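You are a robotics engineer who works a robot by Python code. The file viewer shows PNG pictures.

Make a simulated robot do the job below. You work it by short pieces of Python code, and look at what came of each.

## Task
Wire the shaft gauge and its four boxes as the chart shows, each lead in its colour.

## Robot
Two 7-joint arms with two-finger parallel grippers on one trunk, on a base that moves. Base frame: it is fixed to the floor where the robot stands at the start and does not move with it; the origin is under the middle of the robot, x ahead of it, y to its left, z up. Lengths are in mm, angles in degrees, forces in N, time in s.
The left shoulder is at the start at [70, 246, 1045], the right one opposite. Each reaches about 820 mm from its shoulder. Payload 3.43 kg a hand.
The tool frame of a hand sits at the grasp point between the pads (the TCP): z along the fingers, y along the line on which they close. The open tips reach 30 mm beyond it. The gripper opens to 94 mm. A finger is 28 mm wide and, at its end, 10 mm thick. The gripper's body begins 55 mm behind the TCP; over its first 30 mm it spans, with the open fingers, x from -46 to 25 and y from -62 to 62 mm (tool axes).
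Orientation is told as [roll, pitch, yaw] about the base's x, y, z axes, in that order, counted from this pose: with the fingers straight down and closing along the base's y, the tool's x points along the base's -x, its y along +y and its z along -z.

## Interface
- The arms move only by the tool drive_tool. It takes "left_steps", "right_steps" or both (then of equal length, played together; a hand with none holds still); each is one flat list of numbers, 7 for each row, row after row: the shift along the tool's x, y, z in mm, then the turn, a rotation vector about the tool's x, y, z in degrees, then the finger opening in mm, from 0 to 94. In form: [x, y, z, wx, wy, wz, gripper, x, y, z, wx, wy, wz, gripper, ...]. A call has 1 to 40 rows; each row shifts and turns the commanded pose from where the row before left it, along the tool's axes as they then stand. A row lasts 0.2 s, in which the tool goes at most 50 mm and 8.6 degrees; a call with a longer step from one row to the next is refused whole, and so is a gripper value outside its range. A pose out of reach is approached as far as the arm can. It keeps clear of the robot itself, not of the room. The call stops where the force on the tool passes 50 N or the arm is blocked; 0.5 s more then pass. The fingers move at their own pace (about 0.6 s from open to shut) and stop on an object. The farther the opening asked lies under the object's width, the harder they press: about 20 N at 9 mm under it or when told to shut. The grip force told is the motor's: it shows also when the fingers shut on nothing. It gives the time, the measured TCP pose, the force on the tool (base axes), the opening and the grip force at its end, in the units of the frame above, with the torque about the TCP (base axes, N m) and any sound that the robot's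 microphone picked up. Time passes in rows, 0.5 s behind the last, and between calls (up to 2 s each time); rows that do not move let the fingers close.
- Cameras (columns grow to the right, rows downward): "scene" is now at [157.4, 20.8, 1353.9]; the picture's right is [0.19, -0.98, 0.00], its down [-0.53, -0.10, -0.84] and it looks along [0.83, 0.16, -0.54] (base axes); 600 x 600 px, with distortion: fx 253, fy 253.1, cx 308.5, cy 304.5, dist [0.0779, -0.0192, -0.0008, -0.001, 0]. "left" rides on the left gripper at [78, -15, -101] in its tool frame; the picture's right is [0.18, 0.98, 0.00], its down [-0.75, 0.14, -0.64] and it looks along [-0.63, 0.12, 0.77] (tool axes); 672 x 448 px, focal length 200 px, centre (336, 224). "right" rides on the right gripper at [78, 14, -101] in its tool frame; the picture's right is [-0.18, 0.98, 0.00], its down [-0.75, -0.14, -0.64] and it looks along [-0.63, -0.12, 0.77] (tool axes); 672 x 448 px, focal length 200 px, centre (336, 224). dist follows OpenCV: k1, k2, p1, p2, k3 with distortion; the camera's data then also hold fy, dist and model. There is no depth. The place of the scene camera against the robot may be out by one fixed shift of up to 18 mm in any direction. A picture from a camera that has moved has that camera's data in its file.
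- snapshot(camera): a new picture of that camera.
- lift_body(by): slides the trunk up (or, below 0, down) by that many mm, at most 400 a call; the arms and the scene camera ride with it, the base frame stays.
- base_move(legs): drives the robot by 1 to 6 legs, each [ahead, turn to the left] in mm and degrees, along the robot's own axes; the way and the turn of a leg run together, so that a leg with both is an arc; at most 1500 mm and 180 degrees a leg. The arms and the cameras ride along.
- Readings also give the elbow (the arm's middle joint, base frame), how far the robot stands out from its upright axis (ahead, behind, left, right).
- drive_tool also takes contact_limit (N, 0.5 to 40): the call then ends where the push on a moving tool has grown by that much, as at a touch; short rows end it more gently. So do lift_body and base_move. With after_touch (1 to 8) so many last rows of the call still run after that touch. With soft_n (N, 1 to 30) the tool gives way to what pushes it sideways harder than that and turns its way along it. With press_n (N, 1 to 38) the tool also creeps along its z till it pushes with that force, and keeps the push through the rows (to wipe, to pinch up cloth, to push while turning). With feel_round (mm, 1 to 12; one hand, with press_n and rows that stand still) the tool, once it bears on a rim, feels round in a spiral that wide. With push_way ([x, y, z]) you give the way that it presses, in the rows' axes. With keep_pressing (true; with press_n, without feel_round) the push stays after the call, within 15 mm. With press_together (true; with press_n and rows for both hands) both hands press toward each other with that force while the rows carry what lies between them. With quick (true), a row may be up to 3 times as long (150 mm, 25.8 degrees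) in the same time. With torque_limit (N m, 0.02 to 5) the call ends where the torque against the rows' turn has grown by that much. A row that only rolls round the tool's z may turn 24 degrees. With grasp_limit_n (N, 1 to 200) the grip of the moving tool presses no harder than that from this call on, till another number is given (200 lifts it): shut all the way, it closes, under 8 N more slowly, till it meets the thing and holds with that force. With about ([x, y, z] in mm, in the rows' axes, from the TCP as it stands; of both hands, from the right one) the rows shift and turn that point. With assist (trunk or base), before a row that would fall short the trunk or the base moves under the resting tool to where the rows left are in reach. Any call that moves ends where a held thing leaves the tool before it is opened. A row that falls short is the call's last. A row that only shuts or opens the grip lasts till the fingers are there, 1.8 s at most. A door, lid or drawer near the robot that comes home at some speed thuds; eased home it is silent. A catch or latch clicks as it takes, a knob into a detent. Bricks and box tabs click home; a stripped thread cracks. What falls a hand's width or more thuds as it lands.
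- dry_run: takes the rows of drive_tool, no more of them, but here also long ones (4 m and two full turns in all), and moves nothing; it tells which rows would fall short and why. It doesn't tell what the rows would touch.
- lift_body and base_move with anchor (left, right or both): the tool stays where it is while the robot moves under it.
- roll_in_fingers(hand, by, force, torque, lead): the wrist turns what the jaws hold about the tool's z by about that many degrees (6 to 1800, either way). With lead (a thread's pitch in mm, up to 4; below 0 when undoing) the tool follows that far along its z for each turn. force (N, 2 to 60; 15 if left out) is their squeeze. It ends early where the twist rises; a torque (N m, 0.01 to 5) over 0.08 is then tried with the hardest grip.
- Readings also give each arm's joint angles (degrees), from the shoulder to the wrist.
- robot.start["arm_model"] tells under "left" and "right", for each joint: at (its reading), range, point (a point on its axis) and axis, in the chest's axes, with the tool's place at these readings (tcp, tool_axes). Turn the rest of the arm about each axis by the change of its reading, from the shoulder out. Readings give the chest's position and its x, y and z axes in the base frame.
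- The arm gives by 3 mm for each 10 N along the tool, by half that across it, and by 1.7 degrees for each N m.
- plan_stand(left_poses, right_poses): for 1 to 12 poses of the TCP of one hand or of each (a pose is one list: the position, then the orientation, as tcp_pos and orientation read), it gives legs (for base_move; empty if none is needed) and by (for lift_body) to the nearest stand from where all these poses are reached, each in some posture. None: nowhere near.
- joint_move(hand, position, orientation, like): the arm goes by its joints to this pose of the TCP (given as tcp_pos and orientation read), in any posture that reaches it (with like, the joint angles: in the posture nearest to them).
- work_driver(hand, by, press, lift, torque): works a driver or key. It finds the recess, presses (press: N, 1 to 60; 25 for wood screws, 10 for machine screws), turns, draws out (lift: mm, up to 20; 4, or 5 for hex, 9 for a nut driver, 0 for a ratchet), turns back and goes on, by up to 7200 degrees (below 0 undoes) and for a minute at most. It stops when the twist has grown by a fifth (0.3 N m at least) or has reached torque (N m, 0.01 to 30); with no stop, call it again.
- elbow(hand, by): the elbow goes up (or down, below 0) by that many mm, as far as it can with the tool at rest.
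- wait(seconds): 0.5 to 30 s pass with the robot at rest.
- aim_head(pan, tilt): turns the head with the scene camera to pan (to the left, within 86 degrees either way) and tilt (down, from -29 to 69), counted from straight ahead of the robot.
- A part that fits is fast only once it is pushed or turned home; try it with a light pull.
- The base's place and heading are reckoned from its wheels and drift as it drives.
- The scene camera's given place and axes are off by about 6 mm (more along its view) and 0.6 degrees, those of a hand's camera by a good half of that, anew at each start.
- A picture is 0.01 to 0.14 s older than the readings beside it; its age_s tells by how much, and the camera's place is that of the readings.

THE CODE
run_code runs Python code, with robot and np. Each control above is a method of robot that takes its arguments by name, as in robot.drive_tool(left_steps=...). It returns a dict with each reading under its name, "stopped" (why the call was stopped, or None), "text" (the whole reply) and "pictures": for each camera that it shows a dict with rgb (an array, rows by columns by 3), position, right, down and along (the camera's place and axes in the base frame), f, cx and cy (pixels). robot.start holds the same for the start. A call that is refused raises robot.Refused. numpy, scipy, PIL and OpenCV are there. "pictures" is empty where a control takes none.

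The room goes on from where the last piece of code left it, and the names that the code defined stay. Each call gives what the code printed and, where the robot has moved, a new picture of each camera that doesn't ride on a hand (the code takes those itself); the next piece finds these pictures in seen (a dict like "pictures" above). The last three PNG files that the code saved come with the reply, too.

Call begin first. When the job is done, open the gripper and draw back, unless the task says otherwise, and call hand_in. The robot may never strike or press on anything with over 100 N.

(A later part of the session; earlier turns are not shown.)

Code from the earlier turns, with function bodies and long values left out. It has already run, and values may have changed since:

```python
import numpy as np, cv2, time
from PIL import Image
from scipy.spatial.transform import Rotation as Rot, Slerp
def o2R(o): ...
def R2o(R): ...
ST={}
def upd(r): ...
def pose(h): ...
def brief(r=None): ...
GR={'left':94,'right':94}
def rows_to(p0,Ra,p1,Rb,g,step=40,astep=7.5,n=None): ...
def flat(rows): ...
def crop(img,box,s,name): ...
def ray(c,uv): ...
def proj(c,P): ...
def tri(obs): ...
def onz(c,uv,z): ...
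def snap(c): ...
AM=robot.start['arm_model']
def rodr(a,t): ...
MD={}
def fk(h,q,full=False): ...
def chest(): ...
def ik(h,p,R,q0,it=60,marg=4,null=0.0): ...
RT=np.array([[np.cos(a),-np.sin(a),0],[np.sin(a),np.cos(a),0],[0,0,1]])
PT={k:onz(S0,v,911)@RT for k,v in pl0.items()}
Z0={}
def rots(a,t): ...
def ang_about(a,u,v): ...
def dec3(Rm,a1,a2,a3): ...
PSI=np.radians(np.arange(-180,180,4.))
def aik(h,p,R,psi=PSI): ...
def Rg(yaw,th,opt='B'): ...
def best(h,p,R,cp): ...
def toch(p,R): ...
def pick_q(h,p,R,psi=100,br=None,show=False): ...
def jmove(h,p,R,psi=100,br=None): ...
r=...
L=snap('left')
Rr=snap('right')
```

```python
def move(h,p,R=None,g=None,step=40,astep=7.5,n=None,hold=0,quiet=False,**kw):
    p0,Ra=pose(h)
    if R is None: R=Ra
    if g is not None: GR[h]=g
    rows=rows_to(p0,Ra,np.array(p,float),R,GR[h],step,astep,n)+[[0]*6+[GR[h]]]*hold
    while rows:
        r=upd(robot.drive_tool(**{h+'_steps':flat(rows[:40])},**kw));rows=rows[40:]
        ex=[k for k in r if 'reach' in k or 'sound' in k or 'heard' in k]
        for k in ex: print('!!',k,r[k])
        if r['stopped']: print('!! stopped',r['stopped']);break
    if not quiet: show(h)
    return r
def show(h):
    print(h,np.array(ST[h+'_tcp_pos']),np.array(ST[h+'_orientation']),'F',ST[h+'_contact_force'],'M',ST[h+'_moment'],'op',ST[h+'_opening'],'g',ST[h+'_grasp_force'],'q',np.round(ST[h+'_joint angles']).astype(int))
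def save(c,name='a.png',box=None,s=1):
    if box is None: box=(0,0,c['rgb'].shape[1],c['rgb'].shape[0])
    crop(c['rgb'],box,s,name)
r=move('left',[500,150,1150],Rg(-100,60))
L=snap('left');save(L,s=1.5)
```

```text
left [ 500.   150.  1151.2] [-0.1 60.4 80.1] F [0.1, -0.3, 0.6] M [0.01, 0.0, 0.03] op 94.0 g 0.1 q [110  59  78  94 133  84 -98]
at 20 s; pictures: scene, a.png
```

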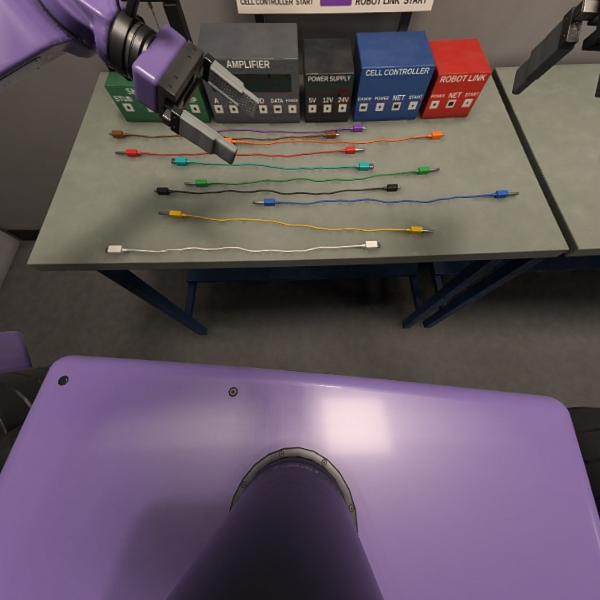

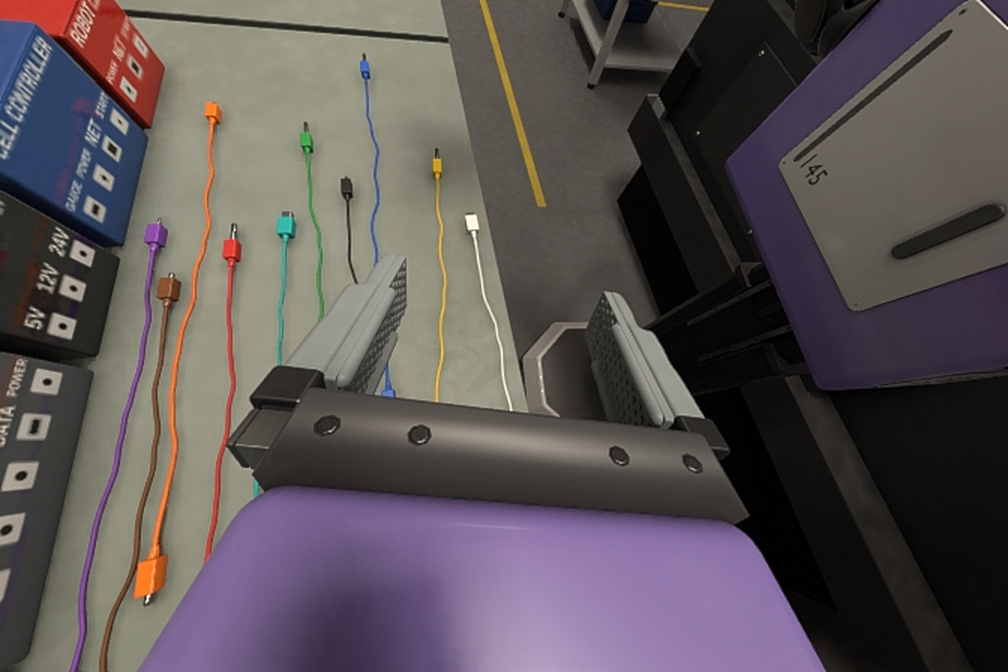

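```python
d=ray(L,[(545,259),(484,107)]); 
print(L['position']+d[0]*((130-L['position'][1])/d[0,1]),L['position']+d[1]*((-130-L['position'][1])/d[1,1]))
r=move('left',[480,300,1200],Rg(0,45)); r=move('right',[480,-300,1200],Rg(0,45))
r=upd(robot.base_move(legs=[[0,7.0],[195,0]])); print(r['text'])
r=upd(robot.aim_head(pan=0,tilt=55))
```

```text
[-418.38  130.    626.45] [ 161.09 -130.   1028.18]
left [ 480.9  299.6 1201.3] [ -0.3  45.4 179.5] F [0.1, 1.3, 0.0] M [0.0, -0.04, 0.03] op 94.0 g 0.1 q [139  80  72 128  53  94  21]
right [ 480.8 -298.5 1201.2] [ -0.4  45.3 179.7] F [0.5, 0.1, 0.1] M [0.0, 0.0, -0.02] op 94.1 g 0.1 q [147  80  64 128  55  92  22]
time_s: 26.5
left_tcp_pos: [633.7, 379.1, 1201.8]
left_orientation: [-0.6, 45.3, -173.5]
left_contact_force: [1.0, -0.7, -0.5]
left_moment: [0.01, 0.01, 0.02]
left_opening: 94.0
left_grasp_force: 0.1
left_joint angles: [138.9, 80.1, 71.9, 128.5, 53.1, 93.7, 20.7]
left_elbow: [257.7, 561.3, 1217.8]
right_tcp_pos: [706.8, -214.1, 1201.5]
right_orientation: [-0.4, 45.3, -173.3]
right_contact_force: [0.1, 0.4, -0.4]
right_moment: [-0.01, 0.01, -0.01]
right_opening: 94.1
right_grasp_force: 0.0
right_joint angles: [146.7, 79.6, 63.8, 128.5, 55.0, 91.7, 22.2]
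right_elbow: [380.3, -484.3, 1224.8]
trunk travel left (down, up): [-745.0, 95.0]
robot x, y, heading: [193.8, 24.0, 6.9]
stands out: [513.0, 272.0, 596.0, 596.0]
chest position: [192.7, 23.7, 1165.2]
chest axes: [[0.9924, 0.1227, -0.0016], [-0.1227, 0.9924, -0.0002], [0.0016, 0.0004, 1.0]]
head pan, tilt: [5.0, 68.8]
at 28 s; pictures: scene
```

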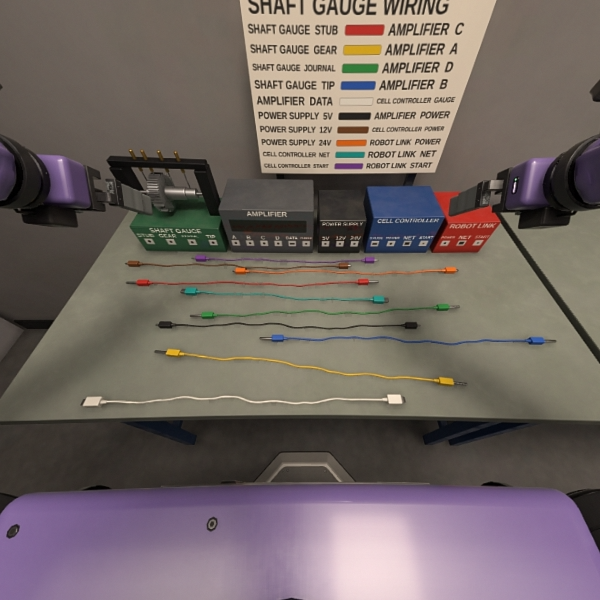

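```python
TF={'R':RT.copy(),'t':np.zeros(3)}   # base = R@T + t
def b2t(p): return TF['R'].T@(np.array(p,float)-TF['t'])
def pose(h): return b2t(ST[h+'_tcp_pos']),TF['R'].T@o2R(ST[h+'_orientation'])
def chest(): return b2t(ST['chest position']),TF['R'].T@np.array(ST['chest axes']).T
def force(h): return TF['R'].T@np.array(ST[h+'_contact_force'])
def camT(c):
    c=dict(c);c['position']=b2t(c['position'])
    for k in('right','down','along'): c[k]=TF['R'].T@np.array(c[k])
    return c
def snap(c):
    r=robot.snapshot(camera=c); p=camT(r['pictures'][c]); p['name']=c
    if c!='scene': p['tp'],p['tR']=pose(c); p['op']=ST[c+'_opening']
    return p
def ytr(R):
    "yaw, tilt, roll of a style-B pose"
    y=R[:,1];yaw=np.degrees(np.arctan2(y[0],-y[1]));roll=np.degrees(np.arcsin(y[2]))
    d=np.array([np.cos(np.radians(yaw)),np.sin(np.radians(yaw)),0]);th=np.degrees(np.arctan2(R[:,2]@d,-R[2,2]))
    return np.array([yaw,th,roll])
def show(h):
    p,R=pose(h)
    print(h,np.round(p,1),'ytr',np.round(ytr(R),1),'F',np.round(force(h),1),'M',ST[h+'_moment'],'op',ST[h+'_opening'],'g',ST[h+'_grasp_force'],'q',np.round(ST[h+'_joint angles']).astype(int))
def jmove(h,p,R,psi=100,br=None):
    q=pick_q(h,p,R,psi,br,True)
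    r=upd(robot.joint_move(hand=h,position=[float(x) for x in TF['R']@np.array(p,float)+TF['t']],orientation=[float(x) for x in R2o(TF['R']@R)],like=[float(x) for x in q]))
    show(h);return r
show('left');show('right');print(chest())
r=move('left',[760,300,1020],Rg(0,70))
L=snap('left');save(L,s=2)
for c in (L,):
    print(c['tR'].T@(c['position']-c['tp']),c['tR'].T@c['right'],c['tR'].T@c['down'],c['tR'].T@c['along'])
r=move('right',[760,-300,1020],Rg(0,70))
Rr=snap('right');save(Rr,'b.png',s=2)
for c in (Rr,):
    print(c['tR'].T@(c['position']-c['tp']),c['tR'].T@c['right'],c['tR'].T@c['down'],c['tR'].T@c['along'])
```

```text
left [ 670.5  303.3 1202.2] ytr [ 0.1 45.4 -0.4] F [0.6 0.  0.1] M [-0.02, -0.03, 0.04] op 94.0 g 0.0 q [139  80  72 128  53  94  21]
right [ 675.5 -293.6 1200.4] ytr [ 0.4 45.3 -0.3] F [-1.5  0.1 -0.1] M [0.03, 0.0, -0.02] op 94.1 g 0.1 q [147  80  64 128  55  92  22]
(array([ 193.42,    0.37, 1165.3 ]), array([[ 1.  , -0.01,  0.  ],
       [ 0.01,  1.  ,  0.  ],
       [-0.  ,  0.  ,  1.  ]]))
left [ 759.2  301.7 1019.6] ytr [ 0.1 69.7  0.1] F [-0.8  0.2  0.2] M [0.02, 0.0, -0.02] op 94.0 g 0.1 q [110  77  54 127  -8  54  78]
[  79.96  -14.67 -100.39] [0.18 0.98 0.  ] [-0.75  0.14 -0.64] [-0.63  0.12  0.77]
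right [ 762.7 -300.3 1021.1] ytr [-0.2 69.9 -0.1] F [-0.2  0.5 -1.2] M [0.03, 0.01, 0.01] op 94.1 g 0.0 q [118  77  46 127  -8  54  80]
[  76.94   13.63 -101.16] [-0.18  0.98 -0.  ] [-0.75 -0.14 -0.64] [-0.63 -0.12  0.77]
at 31 s; pictures: scene, a.png, b.png
```

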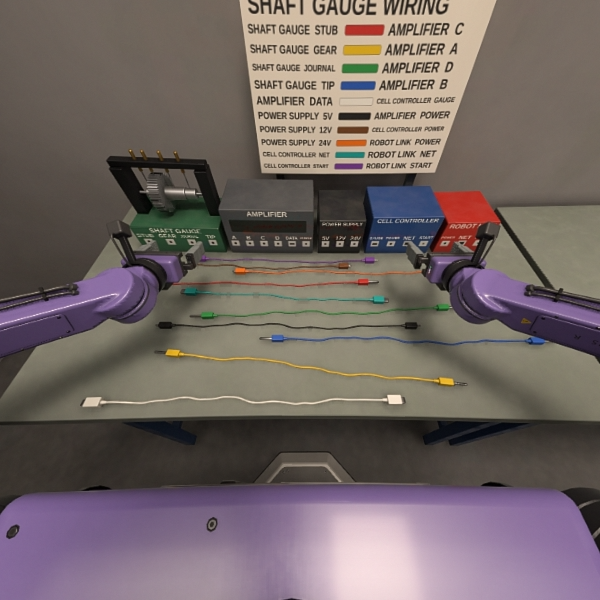

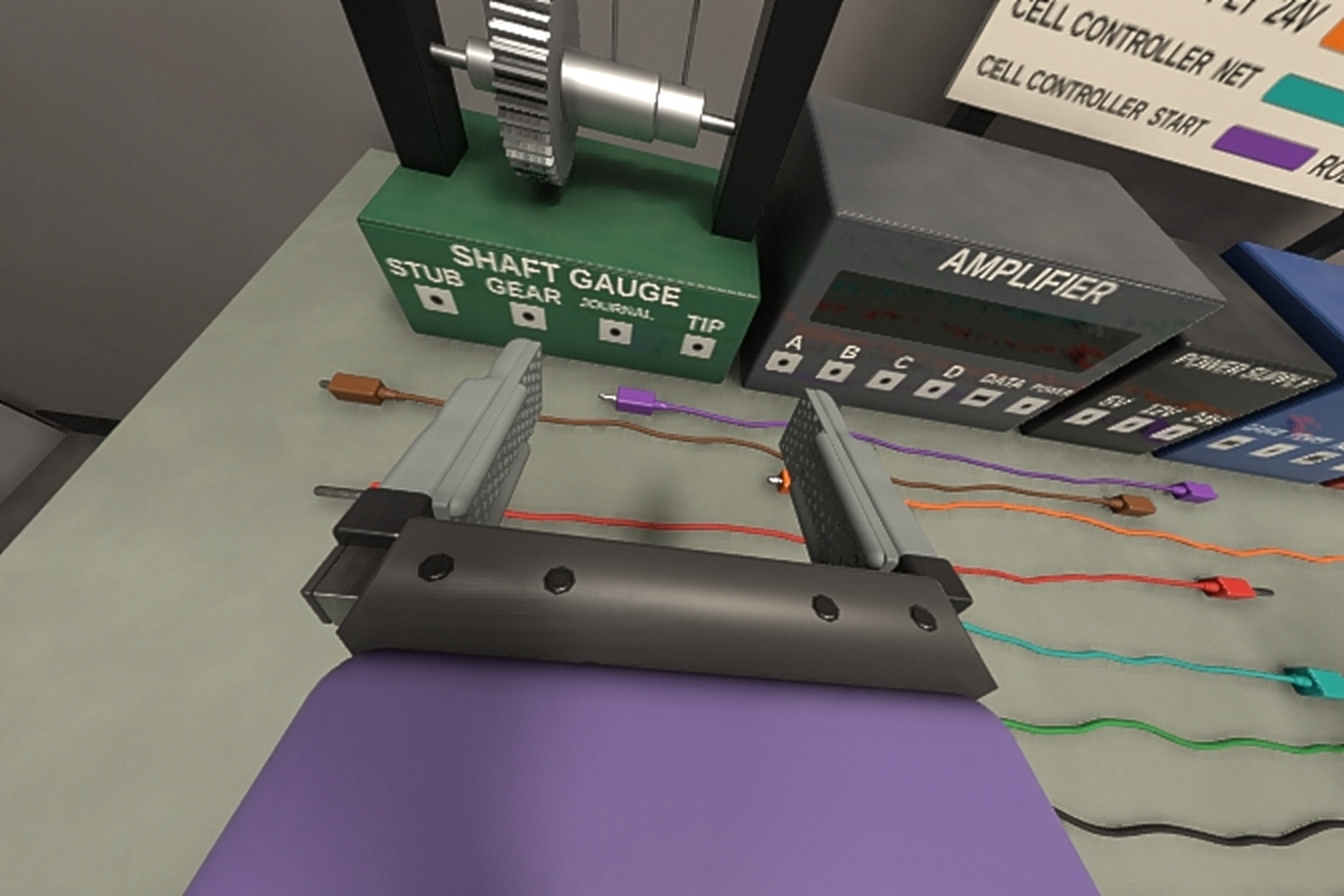

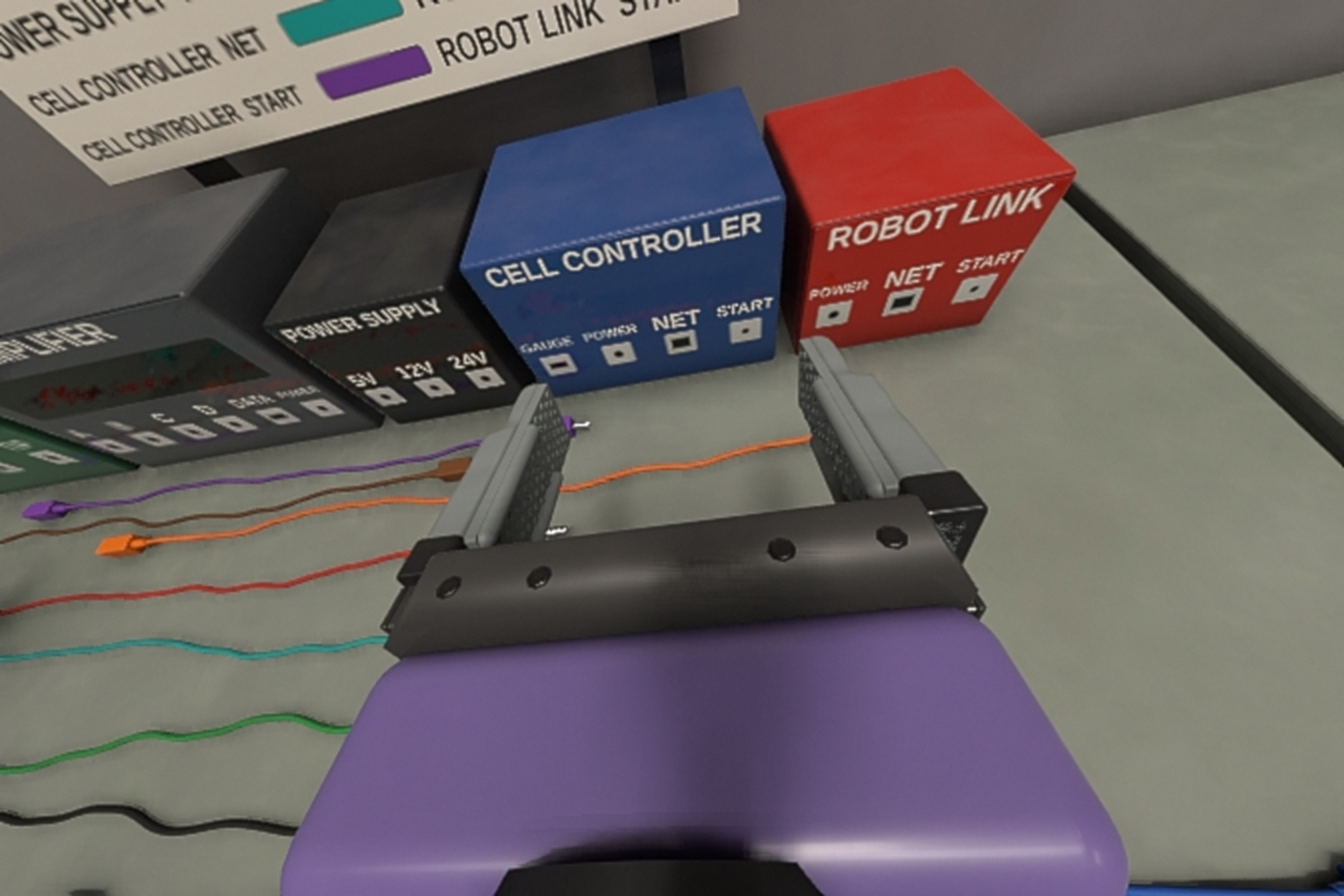

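```python
def Rgr(yaw,th,roll=0): return Rg(yaw,th)@Rot.from_euler('z',roll,degrees=True).as_matrix()
VW={'left':[L],'right':[Rr]}
plan=[([790,420,985],0,68,0),([790,330,985],25,65,0),([790,360,990],-25,70,0),([795,230,985],0,68,15),([795,150,985],0,68,-15),([795,60,985],0,68,0),([790,-30,990],-15,68,0),([790,100,1000],25,65,0),([740,200,1100],0,50,0),([700,250,1000],0,80,0),([780,200,1040],-35,55,0)]
for h,sg in(('left',1),('right',-1)):
    for p,yw,th,ro in plan:
        p=[p[0],sg*p[1],p[2]]
        r=move(h,p,Rgr(sg*yw,th,sg*ro),hold=2)
        c=snap(h);VW[h].append(c)
        print('   ',c['tR'].T@(c['position']-c['tp']),np.round(c['tR'].T@c['along']*1000),np.round(c['tR'].T@c['right']*1000))
    r=move(h,[680,sg*380,1120],Rg(0,55))
def sheet(imgs,name,cols=3,s=1):
    H,W=imgs[0].shape[:2];rows=(len(imgs)+cols-1)//cols;M=np.zeros((rows*H,cols*W,3),np.uint8)
    for i,im in enumerate(imgs): M[i//cols*H:i//cols*H+H,i%cols*W:i%cols*W+W]=im
    Image.fromarray(M).resize((int(M.shape[1]*s),int(M.shape[0]*s)),Image.LANCZOS).save(name)
sheet([c['rgb'][:300] for c in VW['left']],'a.png');sheet([c['rgb'][:300] for c in VW['right']],'b.png')
```

```text
left [789.8 418.7 984.9] ytr [ 0.  68.4  0. ] F [0.  0.3 0.5] M [-0.01, 0.03, 0.0] op 94.0 g 0.1 q [109  84  52 110  -2  29  82]
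    [  78.94  -14.8  -101.08] [-631.  117.  767.] [182. 983.  -0.]
left [790.5 333.1 984.4] ytr [25.1 65.  -0.4] F [-0.2 -0.5 -1. ] M [-0.02, 0.0, -0.01] op 94.0 g 0.1 q [108  59  54 115  -5  84  82]
    [  78.27  -11.32 -103.62] [-630.  118.  767.] [184. 983.  -0.]
left [790.7 357.5 990.7] ytr [-25.1  70.    0.4] F [-0.8 -0.5 -0.5] M [0.03, -0.01, 0.01] op 94.0 g 0.0 q [115  81  45 106  10  -2  80]
    [  78.43  -12.97 -100.91] [-631.  118.  767.] [185. 983.   1.]
left [795.1 228.7 982.8] ytr [ -5.5  68.3 -14. ] F [0.1 0.3 0. ] M [0.02, 0.01, 0.0] op 94.0 g 0.0 q [102  58  58 118 -11  64  70]
    [  79.66  -15.04 -100.97] [-632.  118.  766.] [181. 984.  -3.]
left [795.5 153.9 986. ] ytr [ 5.6 67.8 13.5] F [-1.1  0.1 -0.7] M [0.02, -0.01, -0.02] op 94.0 g 0.0 q [ 94  46  68 116 -11  76  94]
    [  78.22  -12.57 -101.6 ] [-631.  118.  767.] [184. 983.  -0.]
left [794.2  55.8 985.7] ytr [ 0.1 67.9  0.3] F [-0.1  0.7 -0.6] M [0.03, -0.02, -0.01] op 94.0 g 0.1 q [ 97  26  66 108  -8  86  82]
    [  79.74  -13.79 -102.06] [-633.  117.  765.] [184. 983.   1.]
left [790.7 -29.7 989.5] ytr [-15.3  67.7  -0.2] F [ 0.3 -0.2 -0.5] M [-0.01, 0.0, -0.02] op 94.0 g 0.1 q [ 94  20  69 102  -5  72  80]
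    [  80.05  -14.19 -101.16] [-631.  116.  767.] [185. 983.   3.]
left [ 787.4  100.9 1001.3] ytr [25.3 65.1  0.5] F [ 0.5  0.2 -0.3] M [-0.01, 0.0, -0.01] op 94.0 g 0.0 q [102  20  64 102  -1 111  81]
    [  78.98  -14.43 -100.47] [-632.  119.  766.] [183. 983.  -1.]
left [ 744.2  199.2 1100.8] ytr [ 0.1 50.1 -0.3] F [-0.8  0.3  0.8] M [-0.03, 0.0, 0.03] op 94.0 g 0.2 q [113  59  77 124  32  82  49]
    [  78.69  -13.6  -103.17] [-632.  119.  766.] [185. 983.   1.]
left [697.8 247.6 998.4] ytr [ 0.1 79.7 -0.1] F [-0.7 -0.  -0.6] M [0.01, -0.01, -0.02] op 94.0 g 0.1 q [ 92  75  60 138 -40  76  85]
    [  78.83  -14.24 -100.24] [-630.  119.  767.] [184. 983.  -1.]
left [ 781.   200.2 1041.4] ytr [-35.3  55.3   0. ] F [-0.3  0.6  0.1] M [0.01, 0.01, -0.02] op 94.0 g 0.2 q [120  63  53 113  71  26  18]
    [  78.56  -13.61 -102.43] [-631.  114.  767.] [183. 983.   4.]
left [ 676.7  382.9 1118.8] ytr [-0.1 55.2  0. ] F [-1.  -0.1 -0.2] M [0.01, 0.0, -0.02] op 94.0 g 0.0 q [138 104  58 135  42  73  17]
right [ 789.9 -417.1  985.6] ytr [ 0.1 68.3 -0. ] F [-0.6  0.2  0.2] M [0.04, -0.02, -0.02] op 94.1 g 0.0 q [117  85  44 111  -2  28  82]
    [  78.67   14.05 -103.09] [-632. -119.  766.] [-183.  983.    2.]
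right [ 788.2 -332.   984.1] ytr [-24.9  64.9   0.5] F [ 0.3 -0.2  0.2] M [-0.01, 0.02, 0.0] op 94.1 g 0.0 q [112  60  47 116  -5  82  86]
    [  78.03   13.79 -101.43] [-630. -120.  767.] [-183.  983.    3.]
right [ 790.7 -361.5  991.2] ytr [25.2 70.1 -0. ] F [-0.6 -0.2 -0.3] M [-0.01, 0.03, 0.0] op 94.1 g 0.2 q [115  83  45 106   4  -3  84]
    [ 76.78  13.25 -99.63] [-629. -118.  768.] [-185.  983.    0.]
right [ 793.2 -230.5  983.8] ytr [ 5.6 67.8 13.5] F [ 1.4  0.7 -0.3] M [0.03, -0.02, -0.01] op 94.1 g 0.0 q [107  58  51 119 -11  64  74]
    [  79.05   13.19 -100.78] [-632. -115.  766.] [-184.  983.   -4.]
right [ 795.6 -149.2  985.9] ytr [ -5.7  68.  -13.8] F [ 0.   0.1 -0.6] M [0.0, -0.02, 0.0] op 94.1 g 0.0 q [ 98  46  62 116 -11  76  98]
    [  77.92   13.09 -101.86] [-632. -116.  766.] [-184.  983.   -3.]
right [795.8 -60.9 986.6] ytr [-0.2 68.2  0.2] F [ 0.9 -0.2  0.6] M [0.0, -0.02, -0.01] op 94.1 g 0.0 q [100  27  61 108  -7  85  86]
    [  77.89   13.1  -101.63] [-631. -117.  767.] [-185.  983.   -2.]
right [790.7  31.6 989.1] ytr [15.2 67.7 -0.1] F [-0.1  0.3  0.3] M [0.01, 0.02, -0.02] op 94.1 g 0.0 q [ 97  20  66 103  -4  71  85]
    [  77.96   14.25 -101.19] [-630. -118.  768.] [-185.  983.   -0.]
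right [788.3 -98.3 999.5] ytr [-25.1  65.   -0.5] F [-0.2 -0.5 -0.4] M [-0.01, -0.01, -0.01] op 94.1 g 0.0 q [105  20  60 103   2 109  85]
    [  77.66   15.97 -102.34] [-629. -119.  768.] [-183.  983.    2.]
right [ 743.  -201.5 1103.1] ytr [-0.1 49.9  0.4] F [-0.2 -0.7 -0.2] M [0.0, -0.02, 0.0] op 94.1 g 0.0 q [118  61  71 126  34  80  51]
    [  75.77   13.48 -103.33] [-631. -117.  767.] [-180.  984.    2.]
right [ 696.6 -250.2  996.7] ytr [ 0.2 79.8  0. ] F [ 0.4  0.5 -0.1] M [-0.01, 0.0, -0.03] op 94.1 g 0.0 q [ 97  77  53 138 -42  75  87]
    [ 78.06  12.89 -99.82] [-631. -119.  767.] [-184.  983.    1.]
right [ 780.7 -199.8 1041.6] ytr [34.8 55.1  0.1] F [-0.1 -0.1 -0.4] M [-0.07, -0.01, -0.01] op 94.1 g 0.0 q [127  62  44 114  73  23  20]
    [  78.52   13.5  -101.35] [-629. -118.  768.] [-184.  983.    0.]
right [ 679.5 -381.5 1118.1] ytr [-0.  55.  -0.1] F [ 0.2 -0.4  0.1] M [-0.02, 0.01, 0.02] op 94.1 g 0.0 q [146 107  51 134  40  76  14]
at 69 s; pictures: scene
```

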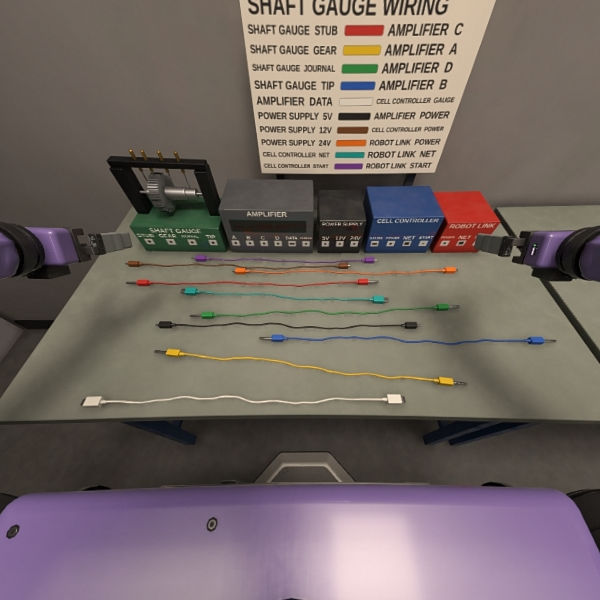

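View /workdir/runs/start0/a.png

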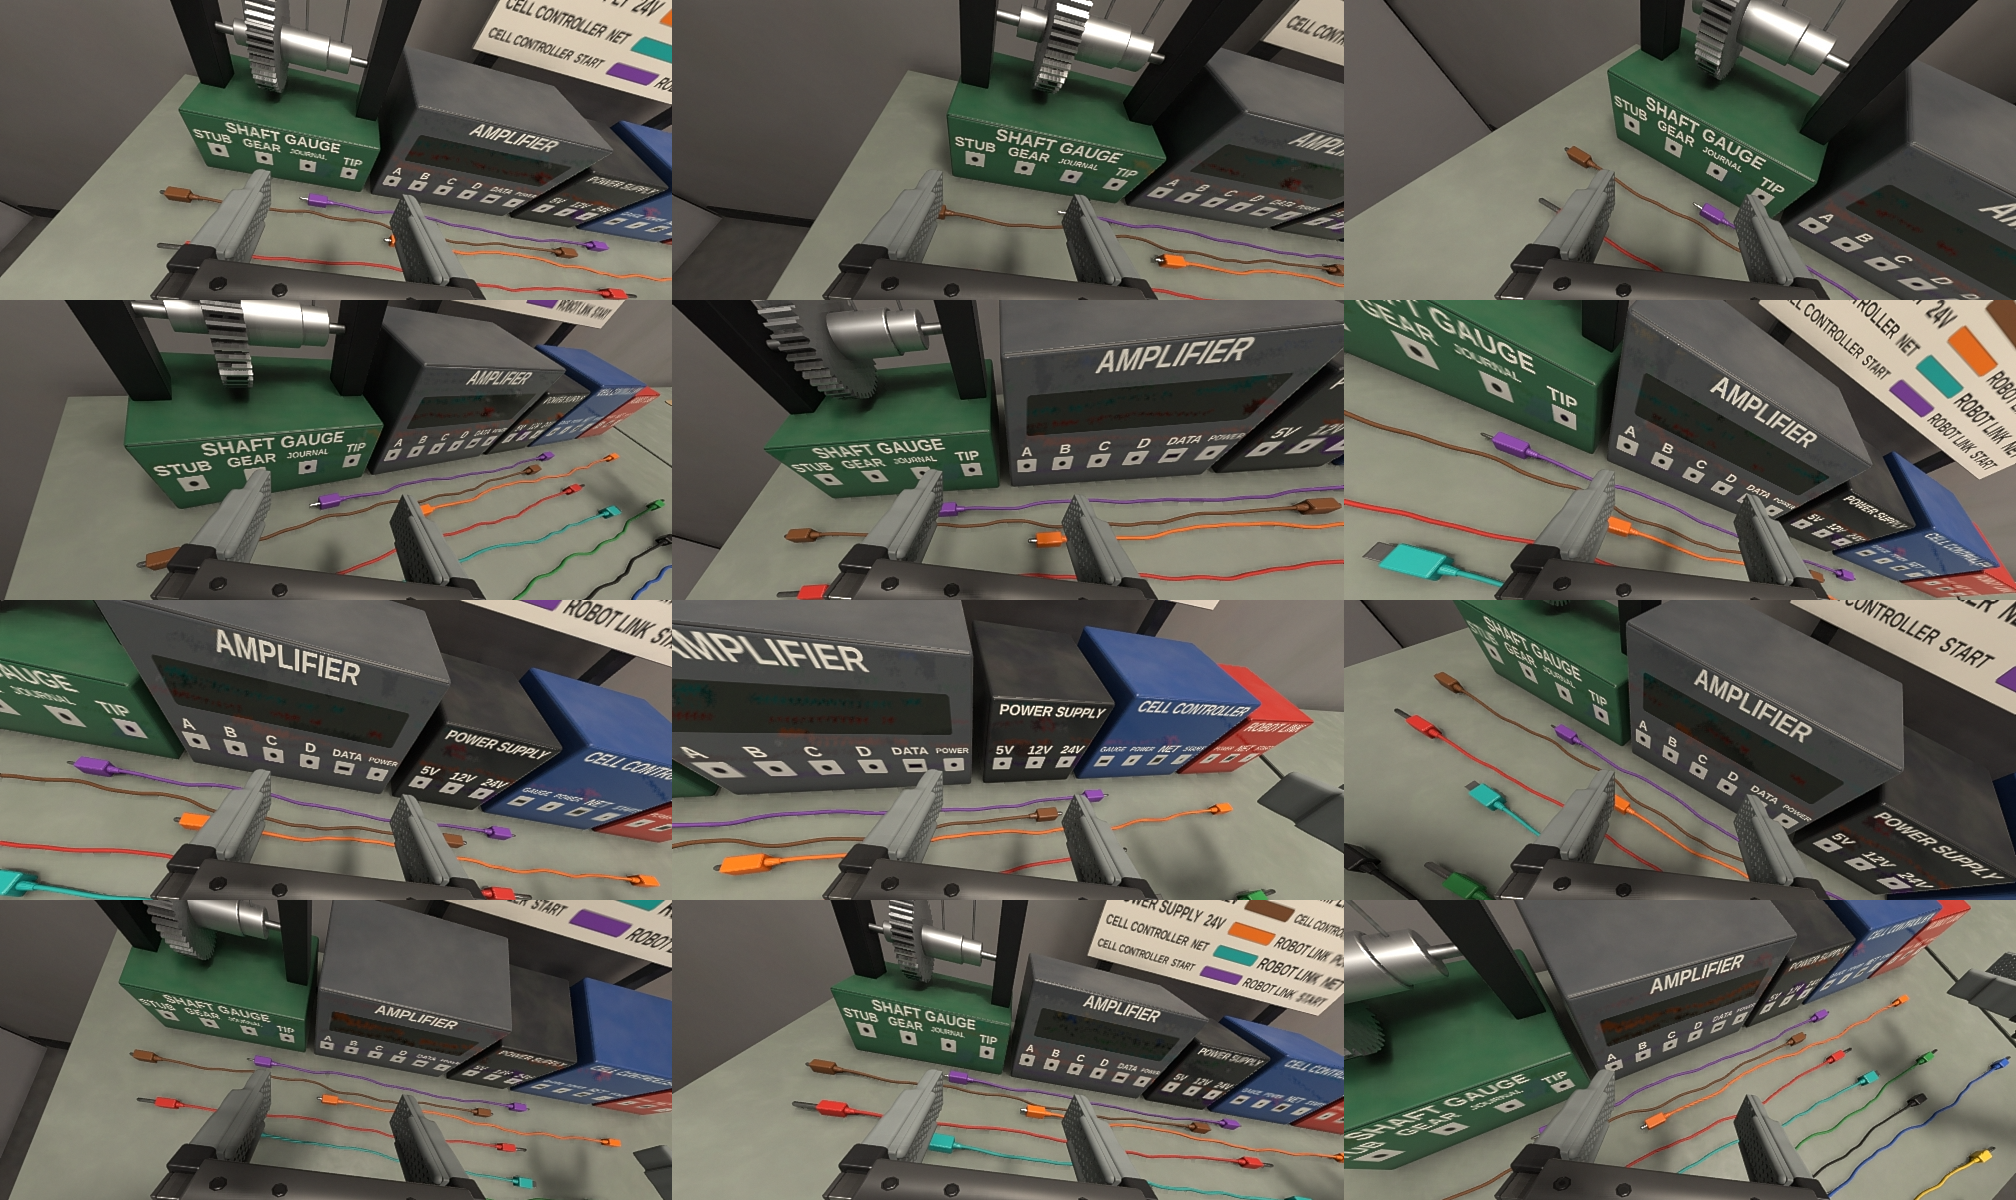

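View /workdir/runs/start0/b.png

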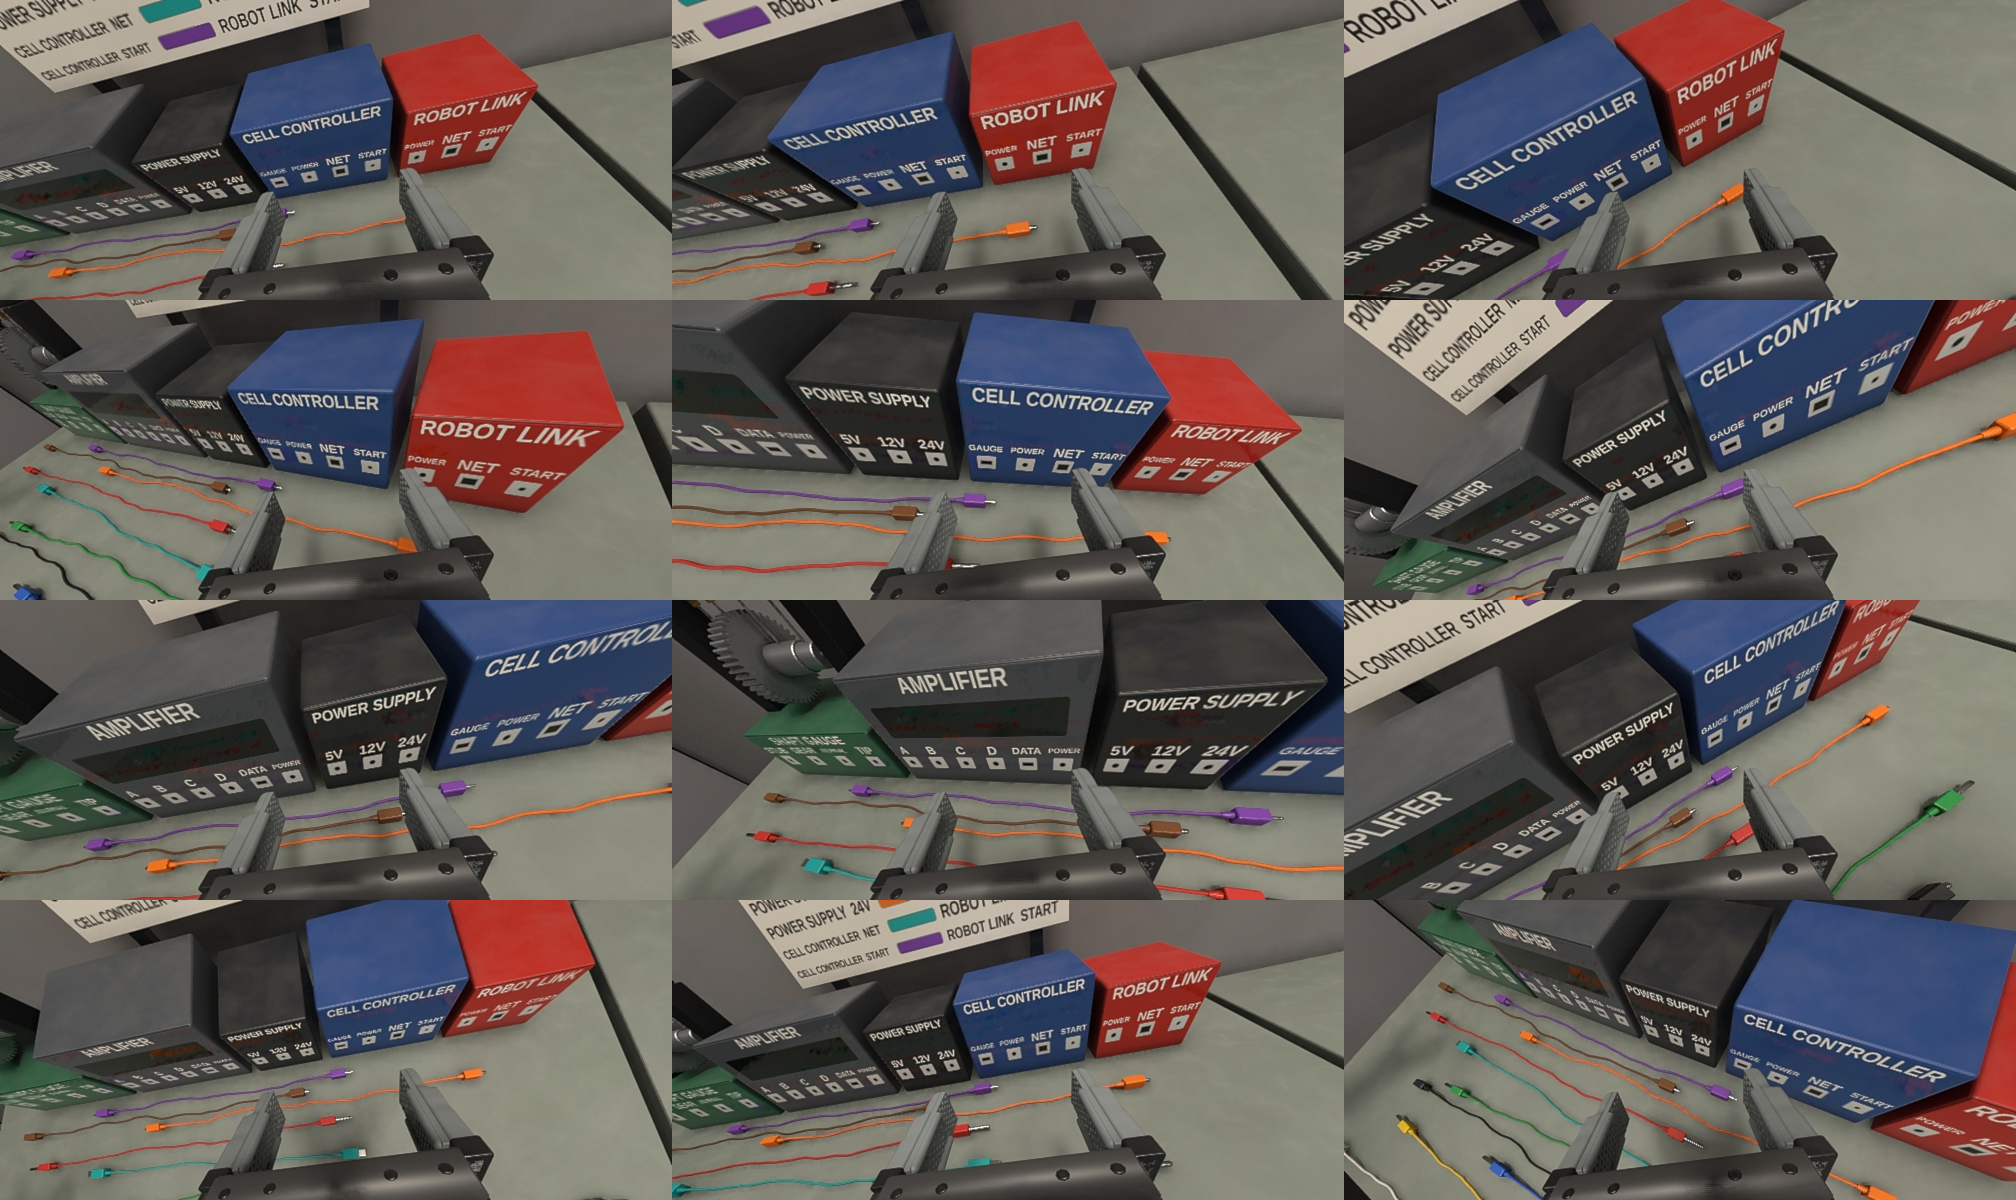

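```python
V=VW['left'];W=VW['right']
k=2016/2016
print(tri([(V[0],(218,149.5)),(V[1],(975-672,158)),(V[3],(195,183)),(V[10],(866-672,130))]))
print(tri([(V[0],(348.5,173)),(V[1],(1114-672,184)),(V[4],(971-672,169)),(V[6],(130,129))]))
print(tri([(W[0],(487,144)),(W[1],(1081-672,149)),(W[3],(521,189)),(W[10],(1178-672,123))]))
print(tri([(W[0],(309.5,176)),(W[4],(1025-672,164)),(W[6],(506,137)),(W[5],(1772-1344,126))]))
def rect(c,o,u,v,w,h,res=0.25,interp=cv2.INTER_CUBIC,img=None):
    "picture on plane: centre o, u to the right, v down, size w,h mm"
    a=(np.arange(int(round(w/res)))+0.5)*res-w/2;b=(np.arange(int(round(h/res)))+0.5)*res-h/2
    A,B=np.meshgrid(a,b);P=np.array(o,float)+A[...,None]*np.array(u,float)+B[...,None]*np.array(v,float)
    uv=proj(c,P.reshape(-1,3)).reshape(A.shape+(2,)).astype(np.float32)
    behind=((P-c['position'])@c['along'])<5;uv[behind]=-100
    return cv2.remap(c['rgb'] if img is None else img,uv[...,0],uv[...,1],interp)
sheet([rect(c,[880,200,945],[0,-1,0],[0,0,-1],600,60,0.5) for c in V],'a.png',cols=1)
```

```text
(array([904.29, 455.02, 918.99]), [1.0, 0.4, 0.9, 0.6])
(array([903.99, 275.24, 918.72]), [0.0, 0.6, 0.6, 0.2])
(array([ 913.01, -500.03,  912.69]), [0.9, 1.5, 2.0, 1.1])
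(array([ 910.25, -250.33,  913.92]), [0.3, 1.7, 0.7, 2.3])
at 69 s; pictures: a.png
```

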